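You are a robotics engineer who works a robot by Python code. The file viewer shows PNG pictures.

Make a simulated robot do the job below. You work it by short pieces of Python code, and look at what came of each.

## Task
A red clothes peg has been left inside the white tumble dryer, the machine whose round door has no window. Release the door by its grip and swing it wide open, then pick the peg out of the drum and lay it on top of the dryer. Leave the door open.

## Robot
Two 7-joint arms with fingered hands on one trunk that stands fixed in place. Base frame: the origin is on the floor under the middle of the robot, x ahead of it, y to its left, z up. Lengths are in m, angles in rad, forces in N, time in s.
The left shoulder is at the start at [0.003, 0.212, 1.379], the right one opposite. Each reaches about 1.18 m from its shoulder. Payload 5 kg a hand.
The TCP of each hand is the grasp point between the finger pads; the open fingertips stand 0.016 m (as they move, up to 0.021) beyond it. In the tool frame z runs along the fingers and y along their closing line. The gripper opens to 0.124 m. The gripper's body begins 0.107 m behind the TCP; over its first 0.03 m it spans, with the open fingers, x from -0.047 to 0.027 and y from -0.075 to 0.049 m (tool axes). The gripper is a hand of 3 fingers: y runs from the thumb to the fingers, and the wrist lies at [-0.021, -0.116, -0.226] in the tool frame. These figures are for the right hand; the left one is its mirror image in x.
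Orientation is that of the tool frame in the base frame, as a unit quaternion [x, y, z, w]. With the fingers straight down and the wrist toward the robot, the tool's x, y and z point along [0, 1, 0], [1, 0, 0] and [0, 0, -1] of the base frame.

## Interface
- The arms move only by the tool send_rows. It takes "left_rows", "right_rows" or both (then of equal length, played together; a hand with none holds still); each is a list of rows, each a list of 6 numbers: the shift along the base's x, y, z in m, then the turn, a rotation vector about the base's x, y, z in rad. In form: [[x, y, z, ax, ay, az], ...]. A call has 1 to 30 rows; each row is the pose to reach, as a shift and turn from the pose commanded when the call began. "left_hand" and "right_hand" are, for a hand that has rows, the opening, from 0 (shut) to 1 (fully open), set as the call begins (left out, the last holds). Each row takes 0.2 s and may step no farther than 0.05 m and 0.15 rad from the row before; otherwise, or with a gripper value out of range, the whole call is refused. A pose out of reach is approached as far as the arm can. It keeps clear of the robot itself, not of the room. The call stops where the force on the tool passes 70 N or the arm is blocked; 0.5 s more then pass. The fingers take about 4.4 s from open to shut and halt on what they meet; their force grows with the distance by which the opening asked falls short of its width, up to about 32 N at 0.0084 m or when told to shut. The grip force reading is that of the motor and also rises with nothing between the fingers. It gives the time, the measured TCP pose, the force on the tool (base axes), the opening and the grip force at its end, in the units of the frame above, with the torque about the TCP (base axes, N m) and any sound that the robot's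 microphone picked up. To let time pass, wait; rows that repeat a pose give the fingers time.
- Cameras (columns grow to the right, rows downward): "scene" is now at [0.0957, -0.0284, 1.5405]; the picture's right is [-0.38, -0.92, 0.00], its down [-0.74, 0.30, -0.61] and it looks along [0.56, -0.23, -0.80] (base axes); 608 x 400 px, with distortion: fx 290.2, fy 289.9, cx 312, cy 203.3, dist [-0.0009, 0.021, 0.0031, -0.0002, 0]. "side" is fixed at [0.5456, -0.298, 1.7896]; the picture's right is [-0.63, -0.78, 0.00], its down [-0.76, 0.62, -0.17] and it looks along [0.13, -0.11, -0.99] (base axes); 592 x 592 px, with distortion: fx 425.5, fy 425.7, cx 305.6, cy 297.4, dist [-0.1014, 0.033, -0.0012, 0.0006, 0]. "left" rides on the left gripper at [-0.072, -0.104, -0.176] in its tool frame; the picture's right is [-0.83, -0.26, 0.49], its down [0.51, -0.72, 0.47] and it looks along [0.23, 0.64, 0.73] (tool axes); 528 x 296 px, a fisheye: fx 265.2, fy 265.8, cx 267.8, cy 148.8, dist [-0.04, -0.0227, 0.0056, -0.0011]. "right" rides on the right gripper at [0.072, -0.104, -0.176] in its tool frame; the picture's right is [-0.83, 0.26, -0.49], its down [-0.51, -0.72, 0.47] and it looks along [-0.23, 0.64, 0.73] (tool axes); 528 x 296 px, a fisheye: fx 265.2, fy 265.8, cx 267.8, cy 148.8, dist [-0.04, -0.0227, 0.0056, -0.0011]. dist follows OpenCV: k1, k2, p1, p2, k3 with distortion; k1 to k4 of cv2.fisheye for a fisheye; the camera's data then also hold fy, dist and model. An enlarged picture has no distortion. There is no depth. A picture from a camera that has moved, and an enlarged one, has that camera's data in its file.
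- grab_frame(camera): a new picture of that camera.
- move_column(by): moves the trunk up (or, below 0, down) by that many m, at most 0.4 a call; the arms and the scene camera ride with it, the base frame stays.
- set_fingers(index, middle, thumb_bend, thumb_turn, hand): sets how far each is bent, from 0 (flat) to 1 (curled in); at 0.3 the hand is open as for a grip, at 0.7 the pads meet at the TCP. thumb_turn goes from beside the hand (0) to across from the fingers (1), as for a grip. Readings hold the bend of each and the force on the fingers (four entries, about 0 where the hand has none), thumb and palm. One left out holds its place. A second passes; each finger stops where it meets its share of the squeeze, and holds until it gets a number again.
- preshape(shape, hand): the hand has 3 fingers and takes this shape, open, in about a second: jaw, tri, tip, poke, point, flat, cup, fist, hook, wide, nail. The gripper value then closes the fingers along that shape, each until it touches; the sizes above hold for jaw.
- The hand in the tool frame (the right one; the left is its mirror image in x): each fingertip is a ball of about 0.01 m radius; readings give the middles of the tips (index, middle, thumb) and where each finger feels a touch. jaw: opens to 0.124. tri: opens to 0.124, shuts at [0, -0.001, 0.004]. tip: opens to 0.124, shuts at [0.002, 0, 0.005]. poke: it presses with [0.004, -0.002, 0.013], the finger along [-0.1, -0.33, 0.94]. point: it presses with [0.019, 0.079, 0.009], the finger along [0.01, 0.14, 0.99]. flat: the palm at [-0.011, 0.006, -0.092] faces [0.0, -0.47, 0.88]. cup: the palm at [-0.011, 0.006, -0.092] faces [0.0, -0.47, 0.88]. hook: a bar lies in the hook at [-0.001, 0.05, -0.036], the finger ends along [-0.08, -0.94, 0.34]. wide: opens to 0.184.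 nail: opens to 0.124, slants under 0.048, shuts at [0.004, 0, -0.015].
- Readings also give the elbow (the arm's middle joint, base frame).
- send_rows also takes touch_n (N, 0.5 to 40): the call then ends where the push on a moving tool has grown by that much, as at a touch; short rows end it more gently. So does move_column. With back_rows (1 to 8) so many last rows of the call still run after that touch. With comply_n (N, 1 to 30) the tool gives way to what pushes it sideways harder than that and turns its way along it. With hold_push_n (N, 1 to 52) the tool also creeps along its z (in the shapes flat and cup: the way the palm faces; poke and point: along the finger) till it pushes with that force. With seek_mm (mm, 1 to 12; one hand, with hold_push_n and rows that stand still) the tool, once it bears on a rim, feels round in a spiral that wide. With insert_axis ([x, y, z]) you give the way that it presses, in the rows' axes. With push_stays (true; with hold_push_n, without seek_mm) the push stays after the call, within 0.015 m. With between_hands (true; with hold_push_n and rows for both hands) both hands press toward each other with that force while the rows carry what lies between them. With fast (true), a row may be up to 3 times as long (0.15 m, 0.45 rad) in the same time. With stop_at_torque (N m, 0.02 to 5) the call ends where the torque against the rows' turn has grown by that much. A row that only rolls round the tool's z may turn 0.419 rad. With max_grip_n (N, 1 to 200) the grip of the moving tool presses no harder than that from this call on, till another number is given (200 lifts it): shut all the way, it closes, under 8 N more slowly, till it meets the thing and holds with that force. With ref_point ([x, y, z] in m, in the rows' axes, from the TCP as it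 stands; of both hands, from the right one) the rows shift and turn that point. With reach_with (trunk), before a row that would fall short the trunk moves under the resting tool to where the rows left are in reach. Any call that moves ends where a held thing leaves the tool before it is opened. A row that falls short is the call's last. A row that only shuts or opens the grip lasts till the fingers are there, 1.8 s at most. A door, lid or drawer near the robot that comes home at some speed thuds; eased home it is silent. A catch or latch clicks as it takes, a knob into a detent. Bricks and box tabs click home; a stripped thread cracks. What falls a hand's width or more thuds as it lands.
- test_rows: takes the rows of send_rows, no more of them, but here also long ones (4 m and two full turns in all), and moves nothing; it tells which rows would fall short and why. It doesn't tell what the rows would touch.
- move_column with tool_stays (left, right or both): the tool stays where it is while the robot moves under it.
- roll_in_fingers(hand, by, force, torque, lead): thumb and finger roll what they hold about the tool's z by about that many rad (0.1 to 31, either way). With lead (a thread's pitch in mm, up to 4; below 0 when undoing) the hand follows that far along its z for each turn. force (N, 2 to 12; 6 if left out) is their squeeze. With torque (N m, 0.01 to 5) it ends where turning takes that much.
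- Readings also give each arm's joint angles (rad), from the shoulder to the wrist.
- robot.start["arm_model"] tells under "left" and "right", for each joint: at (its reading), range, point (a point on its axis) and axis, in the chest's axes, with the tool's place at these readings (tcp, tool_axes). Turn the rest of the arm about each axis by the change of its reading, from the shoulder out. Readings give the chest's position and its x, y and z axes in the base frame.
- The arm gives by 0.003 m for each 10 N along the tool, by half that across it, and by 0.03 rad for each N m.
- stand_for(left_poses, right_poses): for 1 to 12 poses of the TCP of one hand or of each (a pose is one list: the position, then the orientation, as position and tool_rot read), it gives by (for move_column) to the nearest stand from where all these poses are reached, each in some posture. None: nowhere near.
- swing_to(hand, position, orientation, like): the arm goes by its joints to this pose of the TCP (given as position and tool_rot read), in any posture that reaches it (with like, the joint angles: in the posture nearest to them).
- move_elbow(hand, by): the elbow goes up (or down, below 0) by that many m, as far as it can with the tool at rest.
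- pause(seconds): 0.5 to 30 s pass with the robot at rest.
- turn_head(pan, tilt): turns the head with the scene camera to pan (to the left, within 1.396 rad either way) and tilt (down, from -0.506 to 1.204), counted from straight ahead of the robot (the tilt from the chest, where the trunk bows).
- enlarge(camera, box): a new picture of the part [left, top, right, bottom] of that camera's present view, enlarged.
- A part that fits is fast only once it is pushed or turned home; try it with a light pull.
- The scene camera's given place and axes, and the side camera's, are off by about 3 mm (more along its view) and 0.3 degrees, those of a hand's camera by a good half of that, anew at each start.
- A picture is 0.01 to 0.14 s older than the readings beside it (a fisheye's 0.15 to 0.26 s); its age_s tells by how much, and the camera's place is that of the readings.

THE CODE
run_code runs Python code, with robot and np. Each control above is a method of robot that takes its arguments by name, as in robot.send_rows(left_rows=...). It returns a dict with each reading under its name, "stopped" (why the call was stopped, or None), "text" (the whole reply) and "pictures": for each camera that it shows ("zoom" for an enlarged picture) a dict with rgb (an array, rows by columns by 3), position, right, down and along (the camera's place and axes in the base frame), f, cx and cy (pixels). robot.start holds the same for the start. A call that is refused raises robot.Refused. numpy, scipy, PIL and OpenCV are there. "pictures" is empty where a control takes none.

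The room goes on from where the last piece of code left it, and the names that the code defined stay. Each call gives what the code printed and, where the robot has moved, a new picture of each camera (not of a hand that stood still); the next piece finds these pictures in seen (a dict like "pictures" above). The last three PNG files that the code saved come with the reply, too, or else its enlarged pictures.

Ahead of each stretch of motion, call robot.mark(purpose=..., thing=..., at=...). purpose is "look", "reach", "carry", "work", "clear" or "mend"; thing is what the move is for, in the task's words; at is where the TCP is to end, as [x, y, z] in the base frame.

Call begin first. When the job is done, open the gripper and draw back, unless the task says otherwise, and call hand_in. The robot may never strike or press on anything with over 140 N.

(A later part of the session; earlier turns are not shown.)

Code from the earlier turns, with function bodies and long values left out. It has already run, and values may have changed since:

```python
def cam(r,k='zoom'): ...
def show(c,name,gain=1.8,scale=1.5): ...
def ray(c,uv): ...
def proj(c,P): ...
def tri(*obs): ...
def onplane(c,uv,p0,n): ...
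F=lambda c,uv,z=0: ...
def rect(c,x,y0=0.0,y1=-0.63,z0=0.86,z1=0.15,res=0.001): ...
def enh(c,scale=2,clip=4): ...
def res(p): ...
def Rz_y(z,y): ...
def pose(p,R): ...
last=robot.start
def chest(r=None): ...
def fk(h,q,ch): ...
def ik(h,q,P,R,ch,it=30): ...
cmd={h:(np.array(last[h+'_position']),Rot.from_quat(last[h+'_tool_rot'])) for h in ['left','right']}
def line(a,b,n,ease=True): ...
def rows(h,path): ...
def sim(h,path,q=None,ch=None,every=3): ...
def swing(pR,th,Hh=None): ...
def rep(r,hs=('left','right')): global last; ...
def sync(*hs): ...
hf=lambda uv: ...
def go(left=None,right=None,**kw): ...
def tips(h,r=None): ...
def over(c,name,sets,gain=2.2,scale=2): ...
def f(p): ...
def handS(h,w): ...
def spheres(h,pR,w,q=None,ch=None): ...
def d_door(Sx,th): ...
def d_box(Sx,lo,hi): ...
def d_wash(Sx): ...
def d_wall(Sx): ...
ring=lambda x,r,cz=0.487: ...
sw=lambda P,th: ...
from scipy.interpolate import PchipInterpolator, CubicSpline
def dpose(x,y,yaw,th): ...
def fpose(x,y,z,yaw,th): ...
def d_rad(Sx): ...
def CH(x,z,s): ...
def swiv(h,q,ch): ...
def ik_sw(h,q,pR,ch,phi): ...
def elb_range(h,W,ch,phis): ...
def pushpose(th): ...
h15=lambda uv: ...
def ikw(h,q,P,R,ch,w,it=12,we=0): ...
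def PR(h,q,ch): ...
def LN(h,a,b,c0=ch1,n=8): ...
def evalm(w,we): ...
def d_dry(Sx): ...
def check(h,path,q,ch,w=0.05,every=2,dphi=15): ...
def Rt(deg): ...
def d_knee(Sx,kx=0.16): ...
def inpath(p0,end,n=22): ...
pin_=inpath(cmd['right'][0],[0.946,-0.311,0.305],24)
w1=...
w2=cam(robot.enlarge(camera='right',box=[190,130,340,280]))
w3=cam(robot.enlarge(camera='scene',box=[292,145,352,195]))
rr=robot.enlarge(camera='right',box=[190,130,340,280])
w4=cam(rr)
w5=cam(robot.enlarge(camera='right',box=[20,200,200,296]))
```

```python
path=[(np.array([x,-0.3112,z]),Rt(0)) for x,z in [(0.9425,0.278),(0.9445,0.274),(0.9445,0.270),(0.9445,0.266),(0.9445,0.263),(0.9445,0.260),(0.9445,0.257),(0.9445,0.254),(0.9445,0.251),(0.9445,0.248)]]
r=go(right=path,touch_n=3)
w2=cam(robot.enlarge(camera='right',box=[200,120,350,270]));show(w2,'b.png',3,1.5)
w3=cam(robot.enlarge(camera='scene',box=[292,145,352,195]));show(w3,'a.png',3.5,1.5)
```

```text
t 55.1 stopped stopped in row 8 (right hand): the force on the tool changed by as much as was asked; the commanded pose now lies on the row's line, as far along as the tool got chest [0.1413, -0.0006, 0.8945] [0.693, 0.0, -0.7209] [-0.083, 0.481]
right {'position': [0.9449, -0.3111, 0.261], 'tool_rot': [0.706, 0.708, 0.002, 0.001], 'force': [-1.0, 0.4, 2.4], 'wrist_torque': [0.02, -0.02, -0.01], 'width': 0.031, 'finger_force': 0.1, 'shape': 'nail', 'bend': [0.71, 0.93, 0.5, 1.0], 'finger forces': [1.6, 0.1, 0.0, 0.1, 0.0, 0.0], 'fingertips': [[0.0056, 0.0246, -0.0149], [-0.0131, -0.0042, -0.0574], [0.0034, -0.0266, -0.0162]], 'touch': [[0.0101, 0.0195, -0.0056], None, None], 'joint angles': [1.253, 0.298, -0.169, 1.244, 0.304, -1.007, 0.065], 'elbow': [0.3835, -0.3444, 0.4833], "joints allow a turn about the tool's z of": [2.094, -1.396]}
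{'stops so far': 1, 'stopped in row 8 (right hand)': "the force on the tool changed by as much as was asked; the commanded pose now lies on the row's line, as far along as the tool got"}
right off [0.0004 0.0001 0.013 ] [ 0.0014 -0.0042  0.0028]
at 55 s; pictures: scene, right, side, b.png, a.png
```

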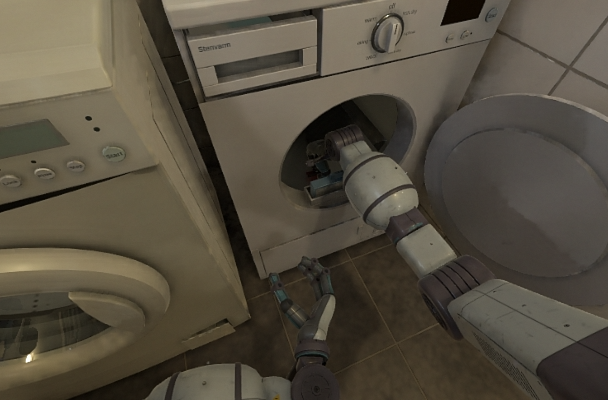

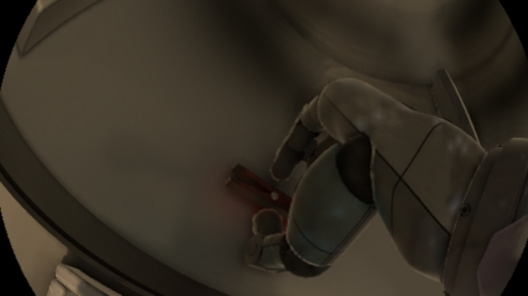

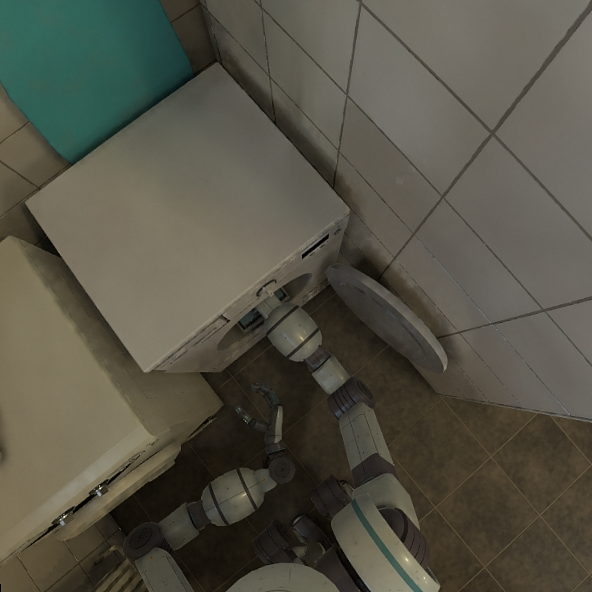

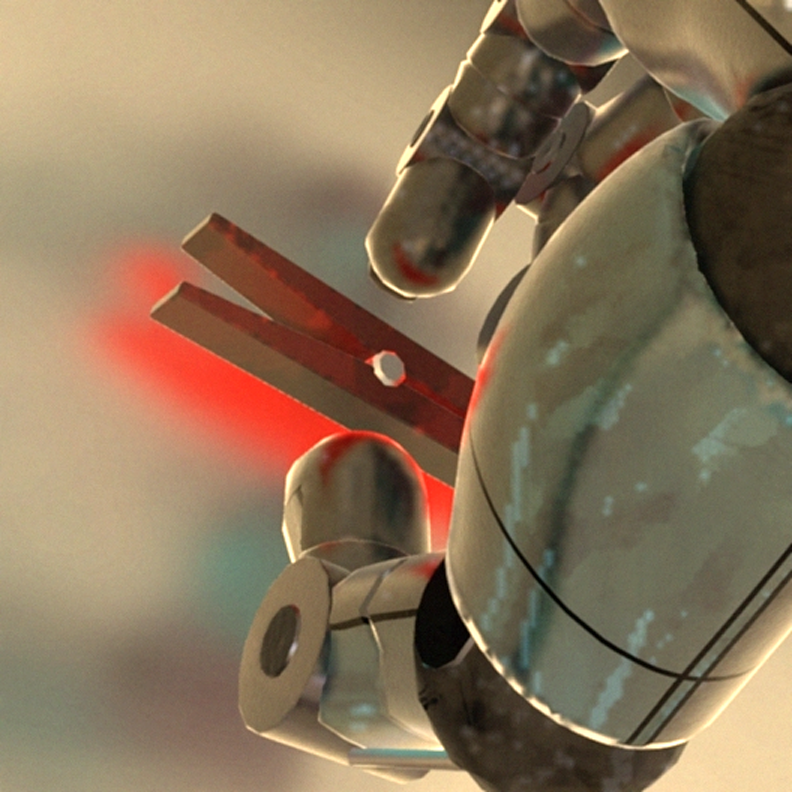

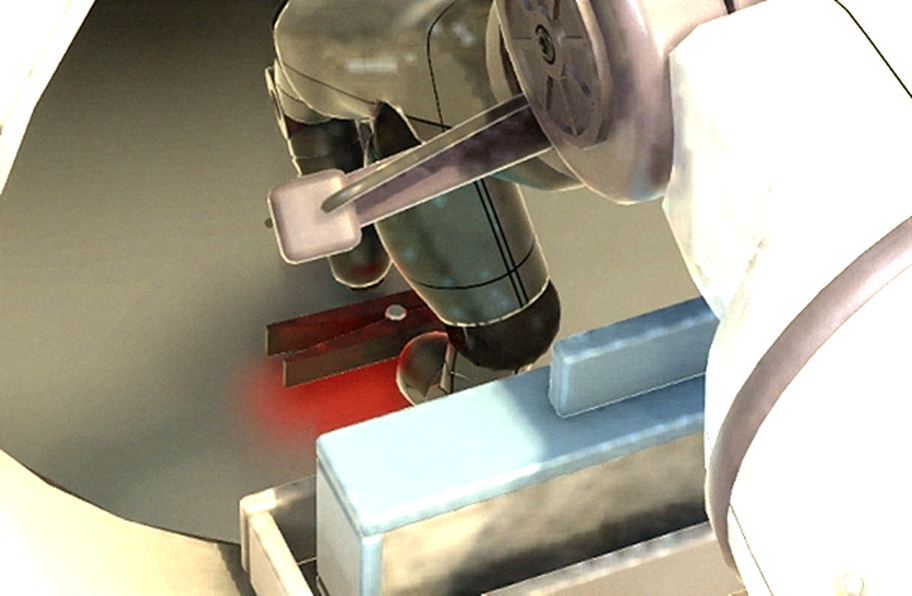

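```python
r=go(right=[cmd['right']],right_hand=0.0,max_grip_n=6,hold_push_n=3)
w2=cam(robot.enlarge(camera='right',box=[200,120,350,270]));show(w2,'b.png',3,1.5)
w3=cam(robot.enlarge(camera='scene',box=[292,145,352,195]));show(w3,'a.png',3.5,1.5)
```

```text
t 57.0 stopped None chest [0.1413, -0.0006, 0.8945] [0.693, 0.0, -0.721] [-0.083, 0.481]
right {'position': [0.9436, -0.3112, 0.2603], 'tool_rot': [0.706, 0.708, 0.001, 0.001], 'force': [1.1, -0.5, 0.6], 'wrist_torque': [0.0, -0.04, -0.03], 'width': 0.0106, 'finger_force': 5.8, 'shape': 'nail', 'bend': [0.74, 0.97, 0.5, 1.0], 'finger forces': [5.3, 0.1, 0.1, 0.0, 4.2, 0.0], 'fingertips': [[0.0055, 0.0127, -0.0147], [-0.0127, -0.0052, -0.064], [0.0024, -0.0181, -0.0173]], 'touch': [[0.0074, 0.0062, -0.0131], None, [0.004, -0.0094, -0.016]], 'joint angles': [1.251, 0.298, -0.169, 1.246, 0.302, -1.009, 0.065], 'elbow': [0.3835, -0.3444, 0.4833], "joints allow a turn about the tool's z of": [2.094, -1.396]}
{'stops so far': 1}
right off [-0.0013 -0.0001 -0.0007] [-0.0014  0.0014 -0.    ]
at 57 s; pictures: scene, right, side, b.png, a.png
```

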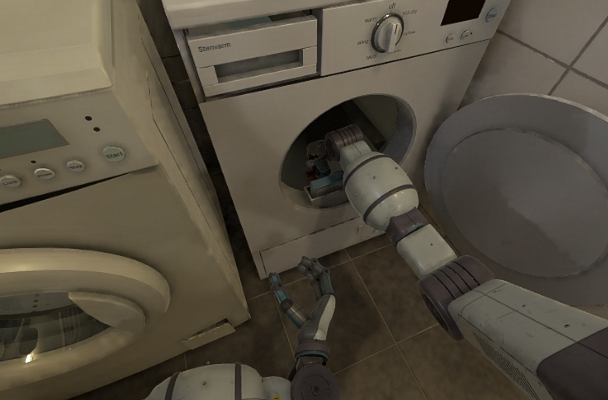

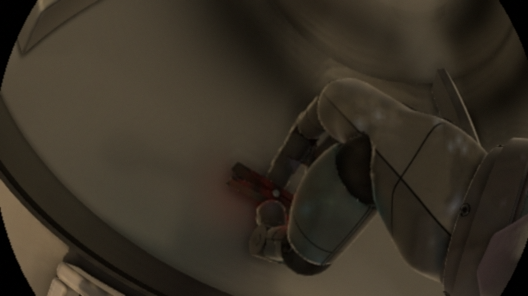

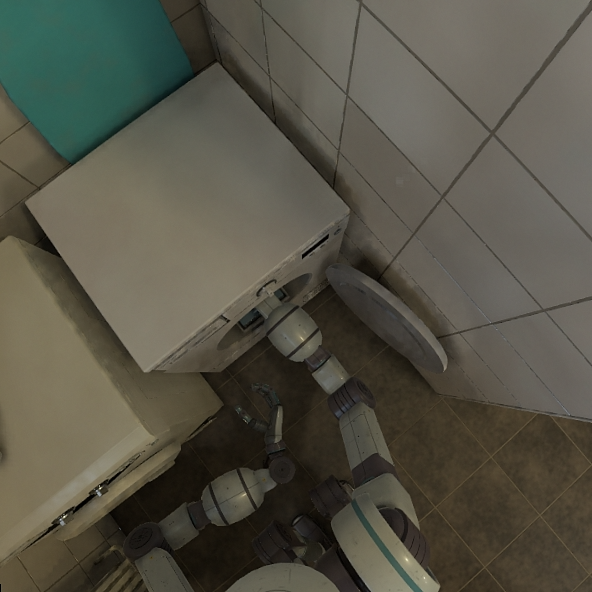

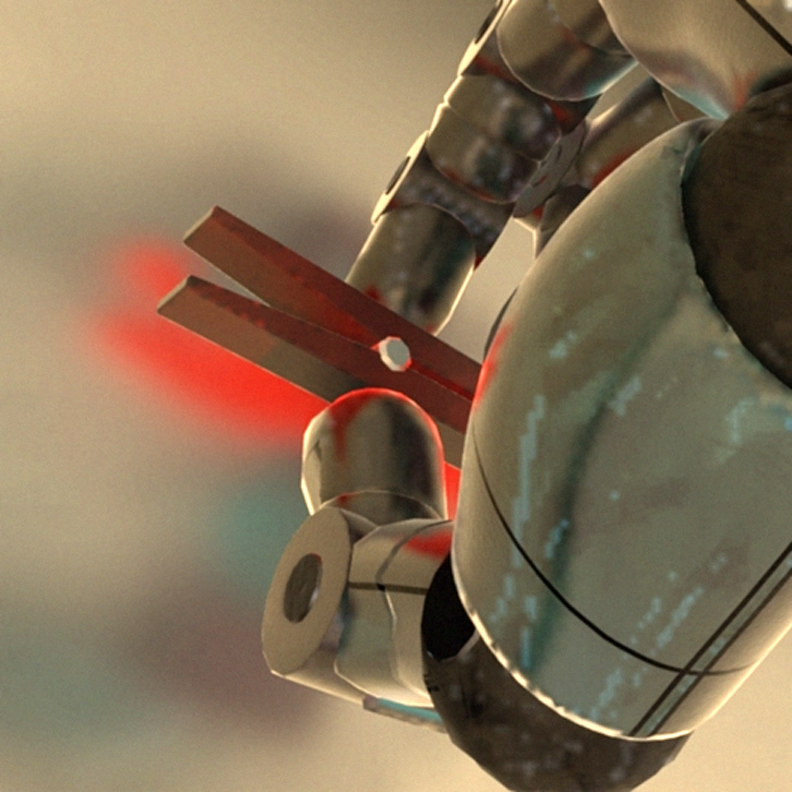

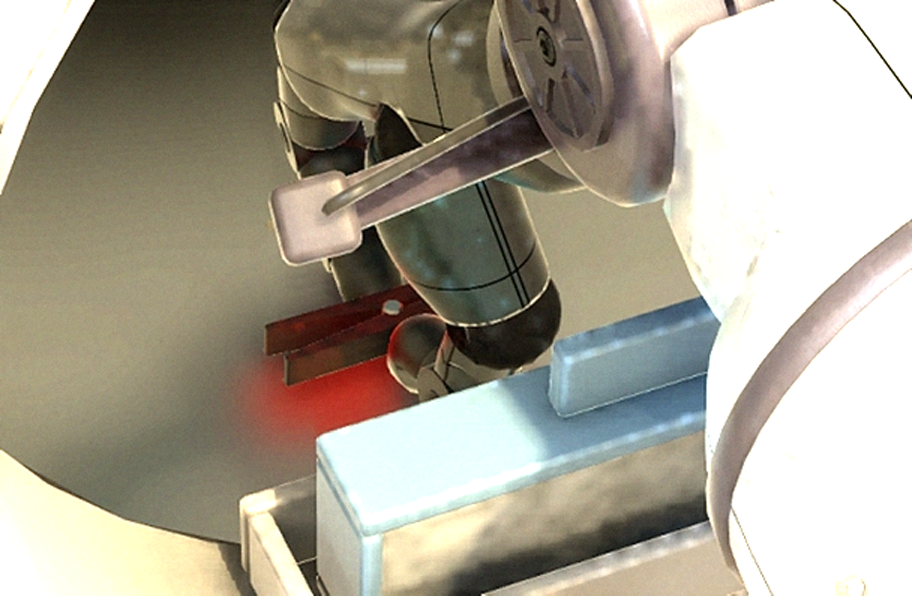

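```python
robot.mark(purpose='carry',thing='the red clothes peg',at=[0.92,-0.29,0.853])
p0=cmd['right'][0]
r=go(right=[(p0+[0,0,d],Rt(0)) for d in [0.008,0.016,0.024,0.034,0.045]])
w2=cam(robot.enlarge(camera='right',box=[200,120,350,270]));show(w2,'b.png',3,1.5)
```

```text
t 58.5 stopped None chest [0.1414, -0.0006, 0.8945] [0.6929, 0.0, -0.721] [-0.083, 0.481]
right {'position': [0.9442, -0.3122, 0.3047], 'tool_rot': [0.706, 0.708, 0.0, -0.001], 'force': [0.5, -0.2, -0.3], 'wrist_torque': [-0.02, -0.01, 0.02], 'width': 0.0097, 'finger_force': 2.6, 'shape': 'nail', 'bend': [0.74, 0.98, 0.5, 1.0], 'finger forces': [3.2, 0.0, 0.0, 0.0, 3.2, 0.0], 'fingertips': [[0.0055, 0.0127, -0.0147], [-0.0132, -0.004, -0.0655], [0.0024, -0.0181, -0.0173]], 'touch': [[0.0046, 0.0048, -0.0154], None, [0.003, -0.0088, -0.0153]], 'joint angles': [1.264, 0.314, -0.162, 1.328, 0.311, -1.105, 0.08], 'elbow': [0.3895, -0.3543, 0.4855], "joints allow a turn about the tool's z of": [2.269, -1.571]}
{'stops so far': 1}
right off [ 0.0006 -0.001  -0.0006] [0.0014 0.0014 0.0028]
at 59 s; pictures: scene, right, side, b.png
```

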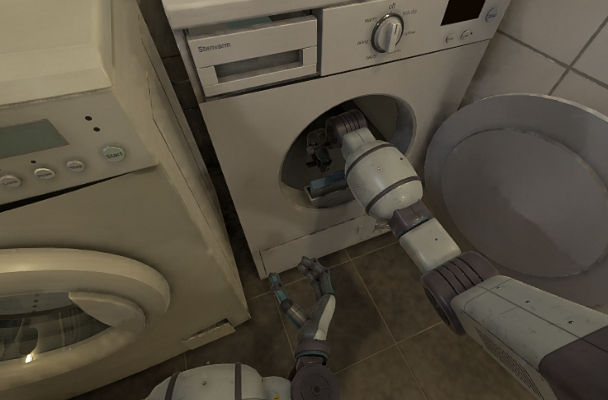

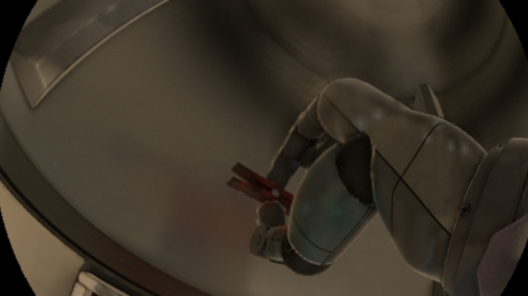

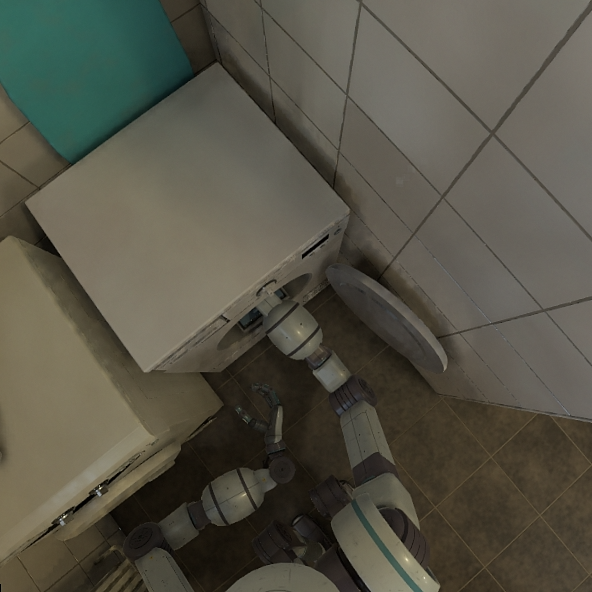

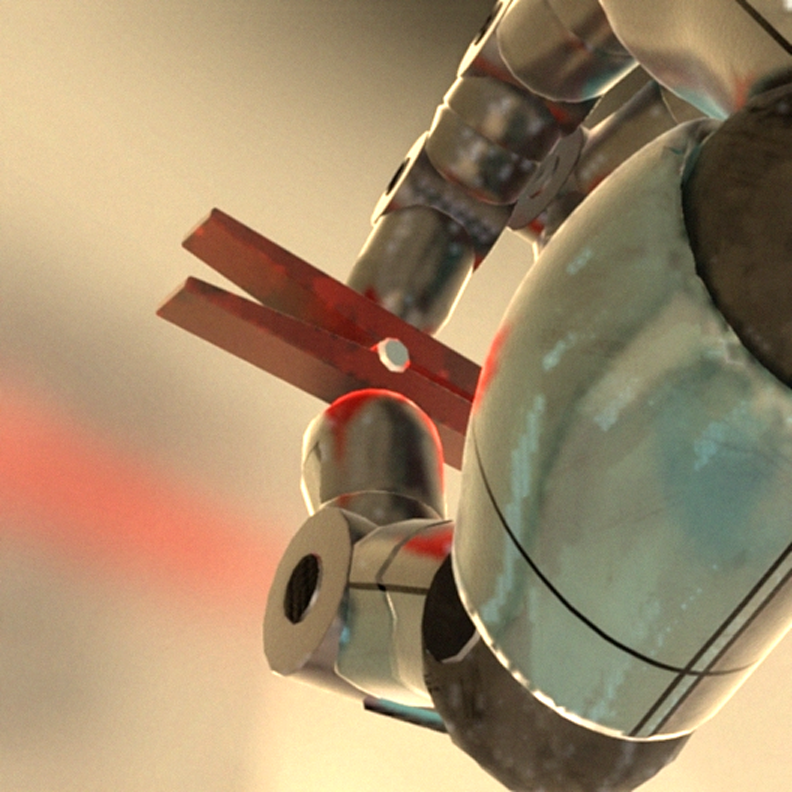

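```python
pout=pin_[-2::-1]+[(np.array([0.648,-0.274,0.53]),Rt(45))]
q,SS=check('right',pout,last['right_joint angles'],chest(),0.04,every=4)
t=robot.test_rows(right_rows=rows('right',pout))['text'];print(t)
if t.startswith('every'):
    r=go(right=pout)
    w2=cam(robot.enlarge(camera='right',box=[200,120,350,270]));show(w2,'b.png',3,1.5)
```

```text
3 [ 0.955 -0.309  0.345] e 0.000 phi 23 door 0.088(33) dry 0.051(0) wall 0.162(33) elb [ 0.37 -0.36  0.48] wr [ 0.81 -0.33  0.55] q [ 1.2  0.3 -0.1  1.4  0.3 -1.   0.1]
7 [ 0.944 -0.306  0.407] e 0.000 phi 23 door 0.076(33) dry 0.035(0) wall 0.143(33) elb [ 0.32 -0.37  0.46] wr [ 0.75 -0.33  0.57] q [ 1.1  0.3 -0.1  1.6  0.2 -0.9  0.2]
11 [ 0.882 -0.299  0.465] e 0.000 phi 24 door 0.072(33) dry 0.042(7) wall 0.125(33) elb [ 0.24 -0.38  0.44] wr [ 0.65 -0.32  0.57] q [ 0.9  0.4 -0.   1.9  0.1 -0.7  0.3]
15 [ 0.789 -0.291  0.5  ] e 0.000 phi 26 door 0.112(33) dry 0.042(4) wall 0.115(33) elb [ 0.14 -0.38  0.43] wr [ 0.55 -0.31  0.58] q [ 0.7  0.4  0.   2.1  0.  -0.6  0.3]
19 [ 0.706 -0.281  0.521] e 0.000 phi 28 door 0.170(33) dry 0.060(14) wall 0.114(33) elb [ 0.06 -0.38  0.44] wr [ 0.46 -0.3   0.6 ] q [ 0.5  0.4  0.1  2.3  0.  -0.6  0.3]
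23 [ 0.648 -0.274  0.53 ] e 0.000 phi 29 door 0.193(22) dry 0.098(14) wall 0.135(33) elb [-0.   -0.37  0.46] wr [ 0.41 -0.3   0.61] q [ 0.4  0.3  0.1  2.5 -0.  -0.6  0.4]
every row is in reach
right fingertips at the last pose, as now bent (base frame): [[0.647, -0.268, 0.55], [0.599, -0.287, 0.574], [0.624, -0.271, 0.529]]
t 63.9 stopped None chest [0.1415, -0.0006, 0.8944] [0.6928, 0.0, -0.7212] [-0.083, 0.481]
right {'position': [0.6505, -0.274, 0.5305], 'tool_rot': [0.655, 0.652, 0.271, 0.271], 'force': [-0.1, -0.2, -0.9], 'wrist_torque': [-0.01, -0.03, 0.01], 'width': 0.0083, 'finger_force': 3.2, 'shape': 'nail', 'bend': [0.74, 0.97, 0.5, 1.0], 'finger forces': [3.8, 0.1, 0.0, 0.0, 3.9, 0.0], 'fingertips': [[0.0066, 0.0126, -0.0138], [-0.013, -0.0052, -0.0651], [0.0035, -0.0183, -0.0154]], 'touch': [[0.0063, 0.0045, -0.0149], None, [0.0034, -0.0088, -0.0156]], 'joint angles': [0.384, 0.248, 0.134, 2.45, 0.106, -0.607, 0.19], 'elbow': [-0.0028, -0.33, 0.4426], "joints allow a turn about the tool's z of": [0.175, -1.222]}
{'stops so far': 1}
right off [0.0025 0.     0.0005] [ 0.0016 -0.0008 -0.0039]
at 64 s; pictures: scene, right, side, b.png
```

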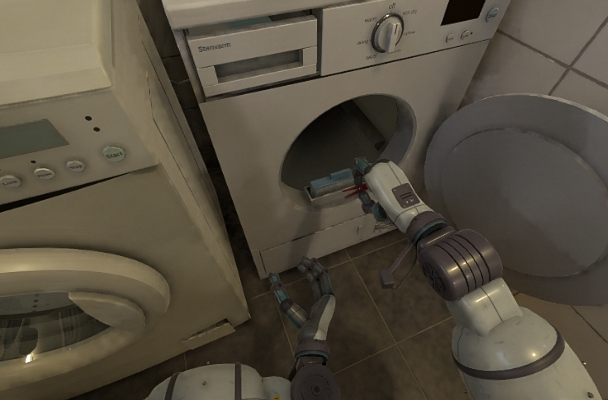

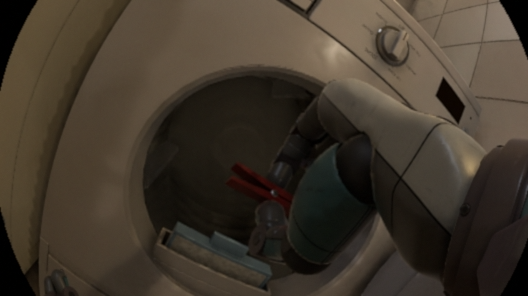

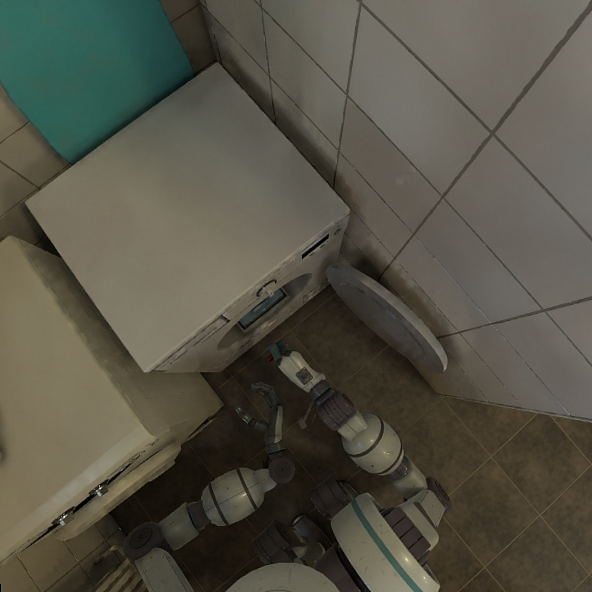

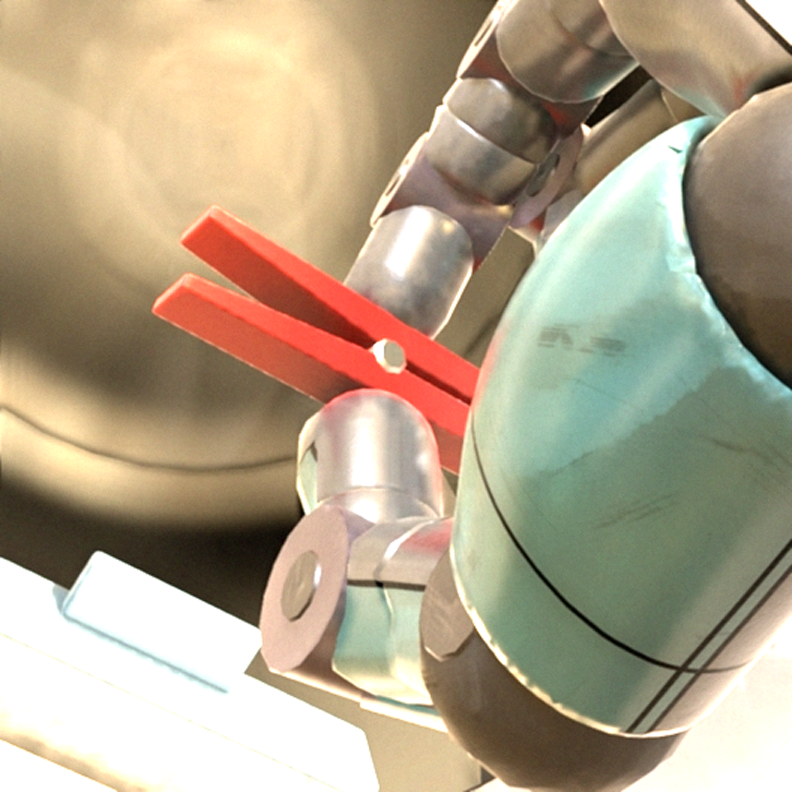

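```python
rep(robot.move_column(by=0.4));sync('left','right')
p0=cmd['right'][0]
K=np.array([[*p0,45],[0.79,-0.285,0.935,24],[0.905,-0.297,0.915,5],[0.93,-0.30,0.878,0]])
s=PchipInterpolator([0,0.42,0.8,1],K);u=np.linspace(0,1,17)[1:];u=0.5*u+0.5*u*u*(3-2*u)
ptop=[(k[:3],Rt(k[3])) for k in s(u)]
q,SS=check('right',ptop,last['right_joint angles'],chest(),0.02,every=2,dphi=30)
print(robot.test_rows(right_rows=rows('right',ptop+[(np.array([0.93,-0.30,0.84]),Rt(0))]))['text'])
```

```text
t 69.4 stopped None chest [0.0379, 0.0005, 1.3015] [0.9273, 0.0, -0.3742] [-0.483, 0.081]
left {'position': [0.5962, -0.0902, 0.7619], 'tool_rot': [0.67, -0.074, 0.701, -0.233], 'force': [0.4, -0.7, 0.5], 'wrist_torque': [0.01, 0.02, 0.0], 'width': 0.065, 'finger_force': 0.1, 'shape': 'jaw', 'bend': [0.49, 0.49, 0.48, 1.0], 'finger forces': [0.0, 0.0, 0.1, 0.0, 0.0, 0.0], 'fingertips': [[-0.0084, 0.0417, 0.0052], [0.0156, 0.0419, 0.0048], [-0.0003, -0.0438, 0.0044]], 'joint angles': [0.635, 0.391, -1.216, 1.822, -0.983, -0.838, -0.529], 'elbow': [0.1804, 0.361, 0.8556]}
right {'position': [0.649, -0.2736, 0.9283], 'tool_rot': [0.653, 0.653, 0.272, 0.269], 'force': [-0.2, 0.1, -0.4], 'wrist_torque': [0.01, 0.04, 0.0], 'width': 0.0083, 'finger_force': 2.9, 'shape': 'nail', 'bend': [0.74, 0.97, 0.5, 1.0], 'finger forces': [3.8, 0.0, 0.1, 0.0, 3.8, 0.0], 'fingertips': [[0.0066, 0.0126, -0.0138], [-0.013, -0.0052, -0.0651], [0.0035, -0.0183, -0.0154]], 'touch': [[0.0058, 0.0048, -0.0152], None, [0.0027, -0.0089, -0.0162]], 'joint angles': [0.185, 0.253, 0.072, 2.255, 0.098, -0.627, 0.18], 'elbow': [0.0007, -0.3332, 0.8319]}
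{'stops so far': 1}
1 [ 0.678 -0.276  0.932] e 0.000 phi 19 door 0.297(22) dry 0.093(12) wall 0.072(33) elb [ 0.05 -0.34  0.83] wr [ 0.44 -0.3   1.03] q [ 0.3  0.3  0.1  2.2  0.1 -0.8  0.2]
3 [ 0.719 -0.279  0.934] e 0.000 phi 18 door 0.284(32) dry 0.071(8) wall 0.069(33) elb [ 0.11 -0.34  0.84] wr [ 0.49 -0.3   1.05] q [ 0.4  0.3  0.   2.1  0.2 -0.9  0.1]
5 [ 0.766 -0.283  0.935] e 0.000 phi 17 door 0.251(32) dry 0.052(8) wall 0.075(33) elb [ 0.18 -0.34  0.85] wr [ 0.56 -0.3   1.08] q [ 0.6  0.3  0.   2.   0.2 -1.1  0.1]
7 [ 0.817 -0.288  0.934] e 0.000 phi 16 door 0.234(32) dry 0.052(8) wall 0.088(33) elb [ 0.25 -0.34  0.88] wr [ 0.63 -0.31  1.11] q [ 0.7  0.3 -0.   1.8  0.2 -1.2  0.1]
9 [ 0.869 -0.293  0.926] e 0.000 phi 15 door 0.238(32) dry 0.048(8) wall 0.109(33) elb [ 0.32 -0.34  0.91] wr [ 0.71 -0.31  1.13] q [ 0.9  0.3 -0.1  1.6  0.2 -1.3  0.1]
11 [ 0.904 -0.297  0.915] e 0.000 phi 15 door 0.254(32) dry 0.039(8) wall 0.131(33) elb [ 0.37 -0.33  0.95] wr [ 0.77 -0.32  1.13] q [ 1.   0.3 -0.1  1.4  0.3 -1.3  0. ]
13 [ 0.922 -0.299  0.897] e 0.000 phi 15 door 0.266(32) dry 0.021(8) wall 0.146(33) elb [ 0.38 -0.32  0.96] wr [ 0.8  -0.32  1.12] q [ 1.1  0.2 -0.1  1.3  0.3 -1.3  0. ]
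15 [ 0.93  -0.3    0.878] e 0.000 phi 15 door 0.271(32) dry 0.003(12) wall 0.155(33) elb [ 0.39 -0.32  0.97] wr [ 0.81 -0.32  1.1 ] q [ 1.1  0.2 -0.1  1.2  0.3 -1.3  0. ]
every row is in reach
right fingertips at the last pose, as now bent (base frame): [[0.943, -0.295, 0.855], [0.925, -0.314, 0.906], [0.912, -0.298, 0.857]]
at 69 s; pictures: scene, right, left, side
```

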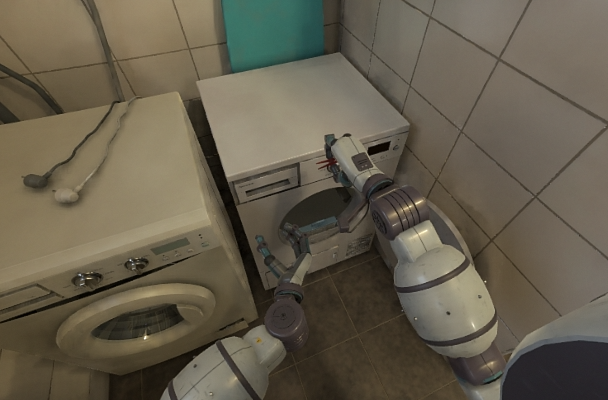

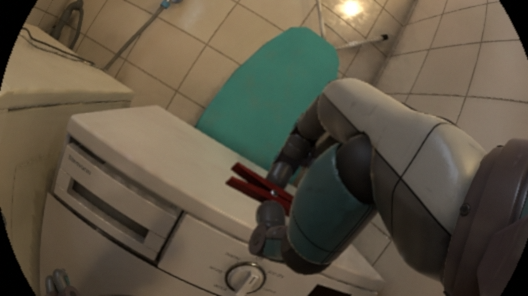

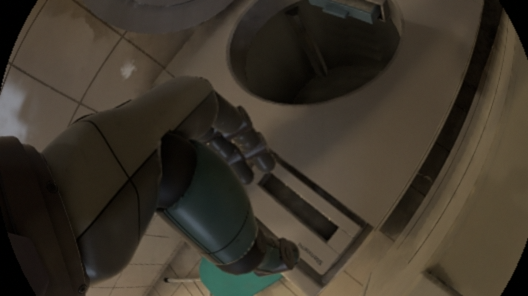

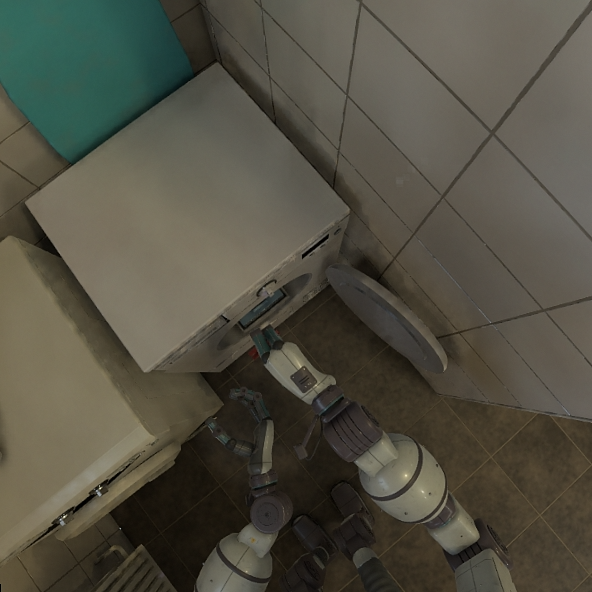

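```python
robot.mark(purpose='carry',thing='the red clothes peg',at=[0.93,-0.30,0.85])
r=go(right=ptop)
if r['stopped'] is None:
    r=go(right=[(np.array([0.93,-0.30,z]),Rt(0)) for z in [0.873,0.868,0.864,0.860,0.857,0.854,0.851,0.848,0.845,0.842,0.839,0.836]],touch_n=2.5)
    w2=cam(robot.enlarge(camera='right',box=[200,120,350,270]));show(w2,'b.png',2,1.5)
    u=proj(robot.grab_frame(camera='scene')['pictures']['scene'],cmd['right'][0])[0]
    w3=cam(robot.enlarge(camera='scene',box=[int(u[0]-40),int(u[1]-30),int(u[0]+40),int(u[1]+25)]));show(w3,'a.png',1.7,1.5)
```

```text
t 73.1 stopped None chest [0.0379, 0.0004, 1.3016] [0.9274, 0.0001, -0.374] [-0.483, 0.081]
right {'position': [0.9306, -0.3016, 0.8801], 'tool_rot': [0.705, 0.709, 0.002, 0.0], 'force': [0.3, -0.5, -0.7], 'wrist_torque': [0.01, 0.03, 0.01], 'width': 0.0087, 'finger_force': 3.0, 'shape': 'nail', 'bend': [0.74, 0.97, 0.5, 1.0], 'finger forces': [4.1, 0.1, 0.1, 0.0, 4.0, 0.0], 'fingertips': [[0.0066, 0.0126, -0.0138], [-0.0128, -0.0037, -0.0658], [0.0035, -0.0183, -0.0154]], 'touch': [[0.0058, 0.0047, -0.0146], None, [0.0043, -0.0089, -0.0155]], 'joint angles': [1.114, 0.283, -0.164, 1.251, 0.307, -1.3, 0.059], 'elbow': [0.3916, -0.3409, 0.9727], "joints allow a turn about the tool's z of": [1.92, -1.396]}
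{'stops so far': 1}
right off [ 0.0006 -0.0016  0.0021] [ 0.0028 -0.0028  0.0057]
t 75.3 stopped stopped in row 8 (right hand): the force on the tool changed by as much as was asked; the commanded pose now lies on the row's line, as far along as the tool got chest [0.0376, 0.0006, 1.3016] [0.9275, 0.0, -0.3738] [-0.483, 0.081]
right {'position': [0.9302, -0.3012, 0.8543], 'tool_rot': [0.705, 0.709, 0.002, 0.0], 'force': [0.1, 0.2, 1.8], 'wrist_torque': [0.0, -0.02, 0.0], 'width': 0.0091, 'finger_force': 3.3, 'shape': 'nail', 'bend': [0.74, 0.97, 0.5, 1.0], 'finger forces': [4.6, 0.1, 0.0, 0.0, 4.2, 0.1], 'fingertips': [[0.0059, 0.0124, -0.015], [-0.0128, -0.0037, -0.0658], [0.0035, -0.0183, -0.0154]], 'touch': [[0.006, 0.0061, -0.0147], None, [0.0043, -0.0084, -0.0156]], 'joint angles': [1.096, 0.278, -0.166, 1.225, 0.304, -1.255, 0.056], 'elbow': [0.3848, -0.3364, 0.9652], "joints allow a turn about the tool's z of": [1.92, -1.396]}
{'stops so far': 1, 'stopped in row 8 (right hand)': "the force on the tool changed by as much as was asked; the commanded pose now lies on the row's line, as far along as the tool got"}
right off [ 0.0002 -0.0012  0.0183] [ 0.0028 -0.0028  0.0057]
at 75 s; pictures: scene, right, side, b.png, a.png
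```

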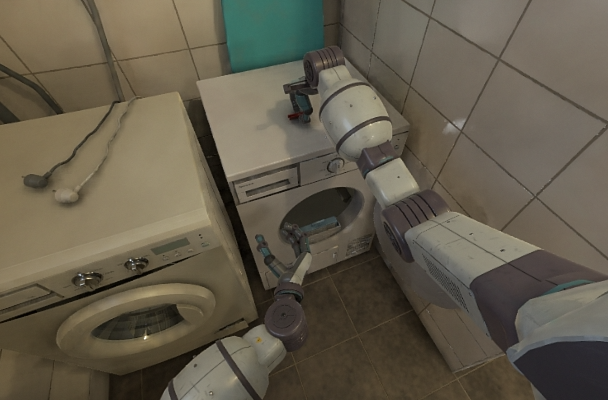

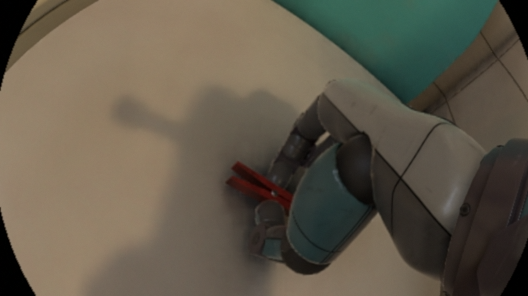

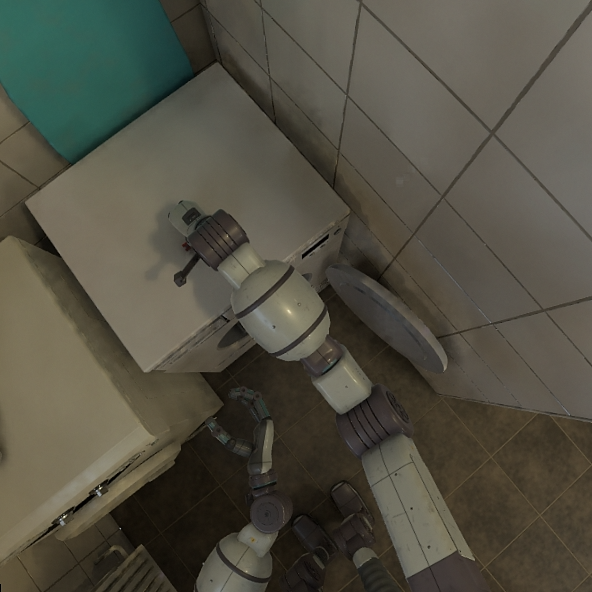

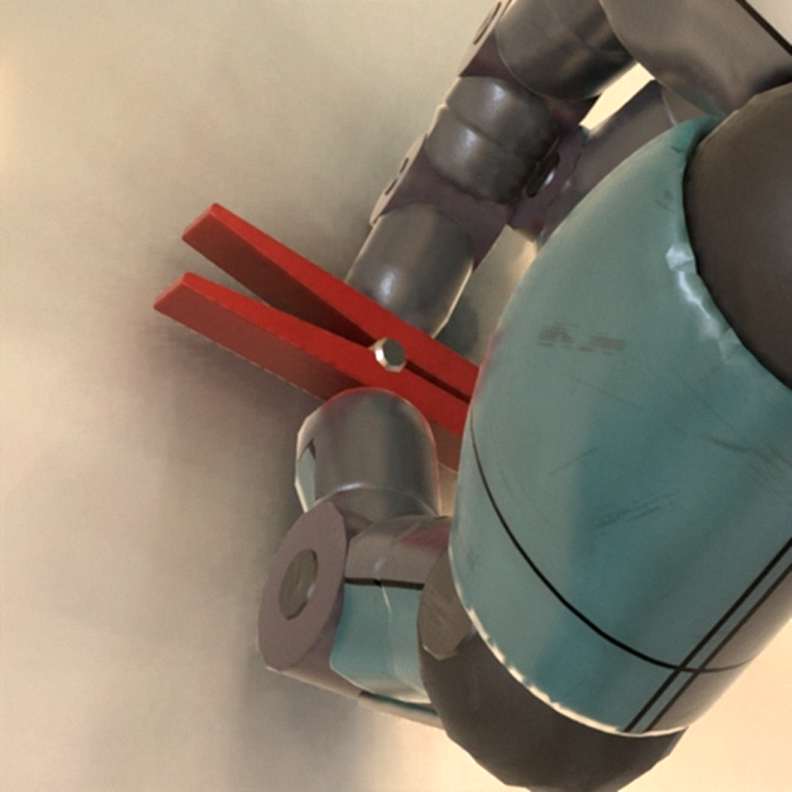

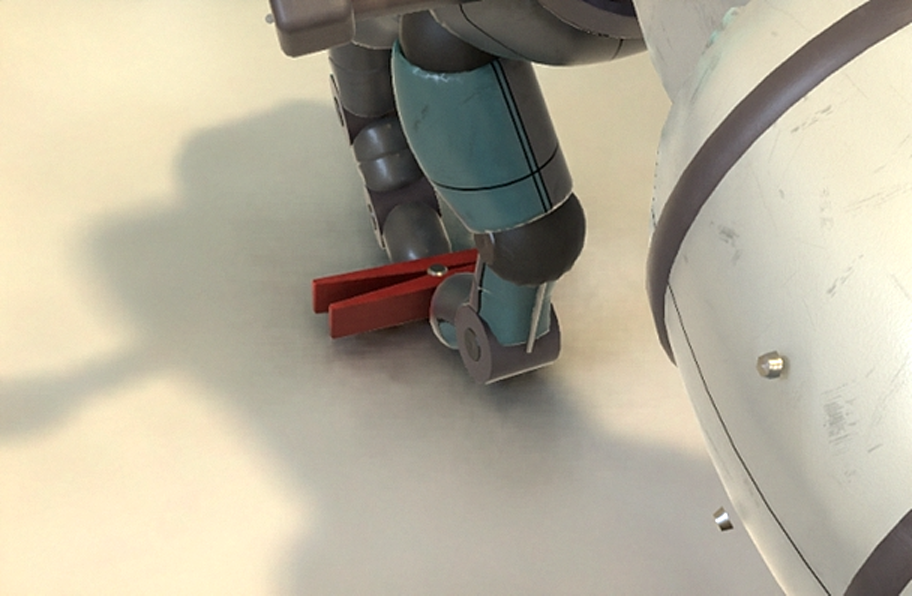

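```python
robot.mark(purpose='clear',thing='the red clothes peg',at=[0.76,-0.31,0.99])
p0=cmd['right'][0]
r=go(right=[(p0+[0,0,0.0003],Rt(0))],right_hand=0.26)
w2=cam(robot.enlarge(camera='right',box=[200,120,350,270]));show(w2,'b.png',2,1.2)
K=np.array([[*p0,0],[p0[0],p0[1],p0[2]+0.045,0],[0.87,-0.305,0.965,4],[0.76,-0.31,0.99,12]])
s=PchipInterpolator([0,3,7,13],K)
back=[(k[:3],Rt(k[3])) for k in s(np.arange(1,14))]
t=robot.test_rows(right_rows=rows('right',back))['text'];print(t)
if t.startswith('every') and r['right_width']>0.026:
    r=go(right=back,right_hand=1.0)
    a=cam(robot.enlarge(camera='scene',box=[200,60,480,330]));show(a,'a.png',1.6,2)
    a=cam(robot.enlarge(camera='side',box=[130,160,460,440]));over(a,'c.png',[(sw(ring(0.76,0.235),98),(255,0,0))],gain=1.6,scale=1.8)
```

```text
t 75.9 stopped None chest [0.0376, 0.0005, 1.3016] [0.9275, 0.0, -0.3739] [-0.483, 0.081]
right {'position': [0.9299, -0.3013, 0.8545], 'tool_rot': [0.708, 0.706, -0.001, 0.003], 'force': [-0.5, 0.2, 1.0], 'wrist_torque': [0.0, 0.0, 0.0], 'width': 0.0108, 'finger_force': 0.0, 'shape': 'nail', 'bend': [0.74, 0.97, 0.5, 1.0], 'finger forces': [1.1, 0.0, 0.0, 0.0, 1.0, 0.0], 'fingertips': [[0.0063, 0.0139, -0.0149], [-0.0128, -0.0037, -0.0658], [0.0031, -0.0202, -0.0156]], 'touch': [[0.0075, 0.0065, -0.0109], None, [0.0026, -0.0097, -0.0126]], 'joint angles': [1.096, 0.276, -0.169, 1.227, 0.29, -1.262, 0.066], 'elbow': [0.3842, -0.3391, 0.9687], "joints allow a turn about the tool's z of": [1.92, -1.396]}
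{'stops so far': 1}
right off [-0.0003 -0.0001 -0.0001] [-0.0057 -0.0028 -0.0028]
every row is in reach
right fingertips at the last pose, as now bent (base frame): [[0.779, -0.304, 1.01], [0.741, -0.322, 1.051], [0.731, -0.306, 1.001]]
at 76 s; pictures: scene, right, side, b.png
```

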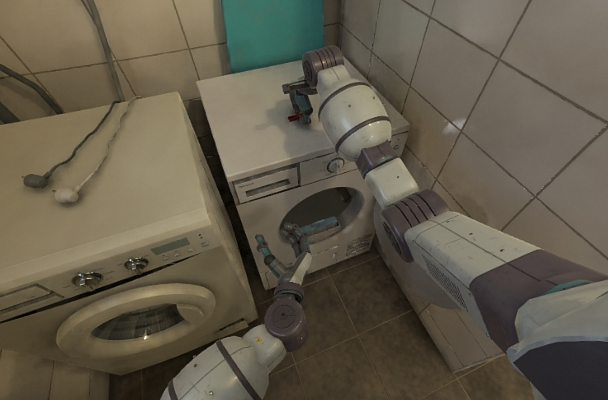

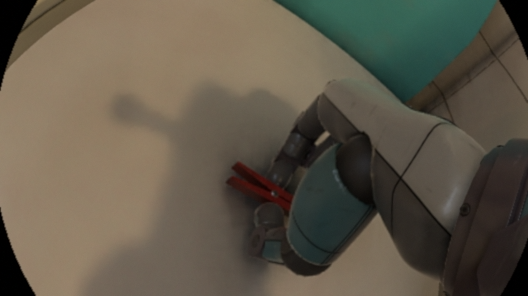

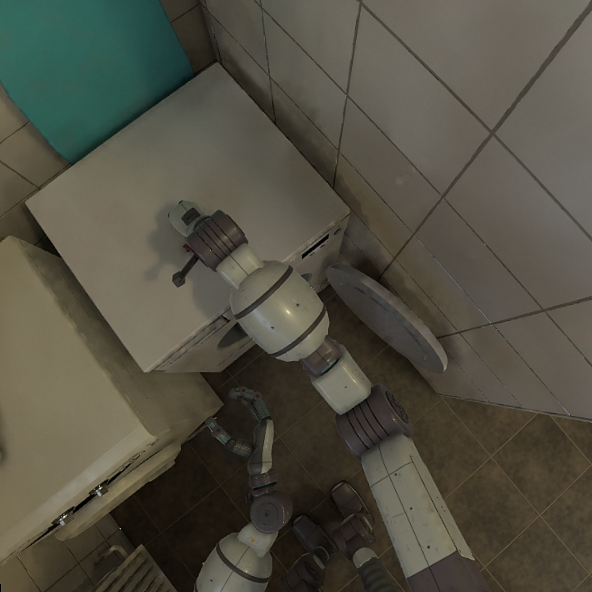

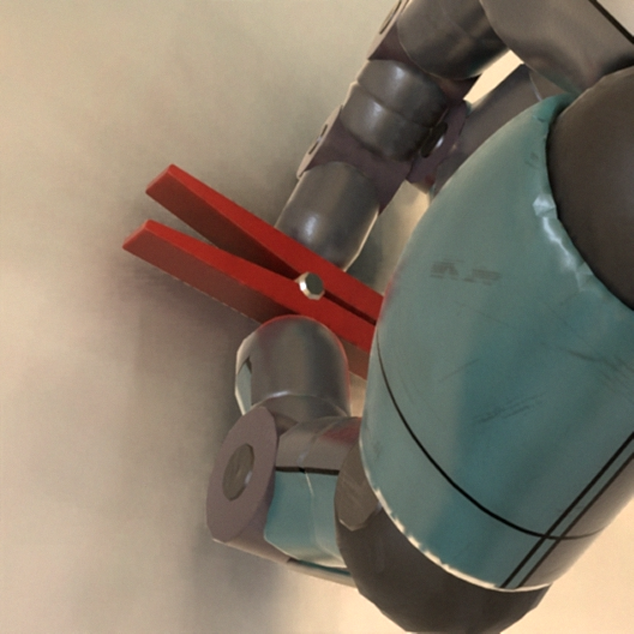

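```python
r=go(right=[cmd['right']],right_hand=0.29,max_grip_n=200)
if r['right_width']>0.026:
    r=go(right=back,right_hand=1.0)
    a=cam(robot.enlarge(camera='scene',box=[200,60,480,330]));show(a,'a.png',1.6,2)
    a=cam(robot.enlarge(camera='side',box=[130,160,460,440]));over(a,'c.png',[(sw(ring(0.76,0.235),98),(255,0,0))],gain=1.6,scale=1.8)
```

```text
t 77.0 stopped None chest [0.0377, 0.0006, 1.3017] [0.9275, 0.0, -0.3738] [-0.483, 0.081]
right {'position': [0.9305, -0.3012, 0.8569], 'tool_rot': [0.708, 0.706, -0.001, 0.003], 'force': [0.0, -0.2, 1.6], 'mean force': [0.07, -0.37, 0.99], 'wrist_torque': [-0.01, -0.06, 0.0], 'width': 0.0364, 'finger_force': 0.1, 'shape': 'nail', 'bend': [0.7, 0.93, 0.5, 1.0], 'finger forces': [1.5, 0.0, 0.0, 0.0, 0.1, 0.0], 'fingertips': [[0.0039, 0.0279, -0.0152], [-0.0127, -0.0052, -0.0577], [0.0029, -0.0283, -0.0164]], 'touch': [[0.0091, 0.0239, -0.0039], None, None], 'joint angles': [1.096, 0.276, -0.169, 1.227, 0.29, -1.26, 0.066], 'elbow': [0.3842, -0.3391, 0.9687], "joints allow a turn about the tool's z of": [1.92, -1.396]}
{'stops so far': 1}
right off [0.0003 0.     0.0023] [-0.0057 -0.0028 -0.0028]
t 80.1 stopped None chest [0.0375, 0.0004, 1.3017] [0.9276, 0.0, -0.3737] [-0.483, 0.081]
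right {'position': [0.7589, -0.3099, 0.9902], 'tool_rot': [0.703, 0.703, 0.073, 0.075], 'force': [0.0, -0.4, 0.3], 'wrist_torque': [-0.01, 0.05, 0.0], 'width': 0.1145, 'finger_force': 0.1, 'shape': 'nail', 'bend': [0.31, 0.93, 0.34, 0.97], 'finger forces': [0.0, 0.1, 0.1, 0.0, 0.1, 0.0], 'fingertips': [[0.0005, 0.0677, 0.0038], [-0.0127, -0.0052, -0.0577], [0.0001, -0.0734, 0.0021]], 'joint angles': [0.794, 0.391, -0.024, 1.981, 0.337, -1.503, 0.171], 'elbow': [0.2665, -0.3944, 0.9016], "joints allow a turn about the tool's z of": [2.269, -3.665]}
{'stops so far': 1}
right off [-0.0011  0.0001  0.0002] [-0.0028 -0.0003 -0.0003]
at 81 s; pictures: scene, right, side, a.png, c.png
```

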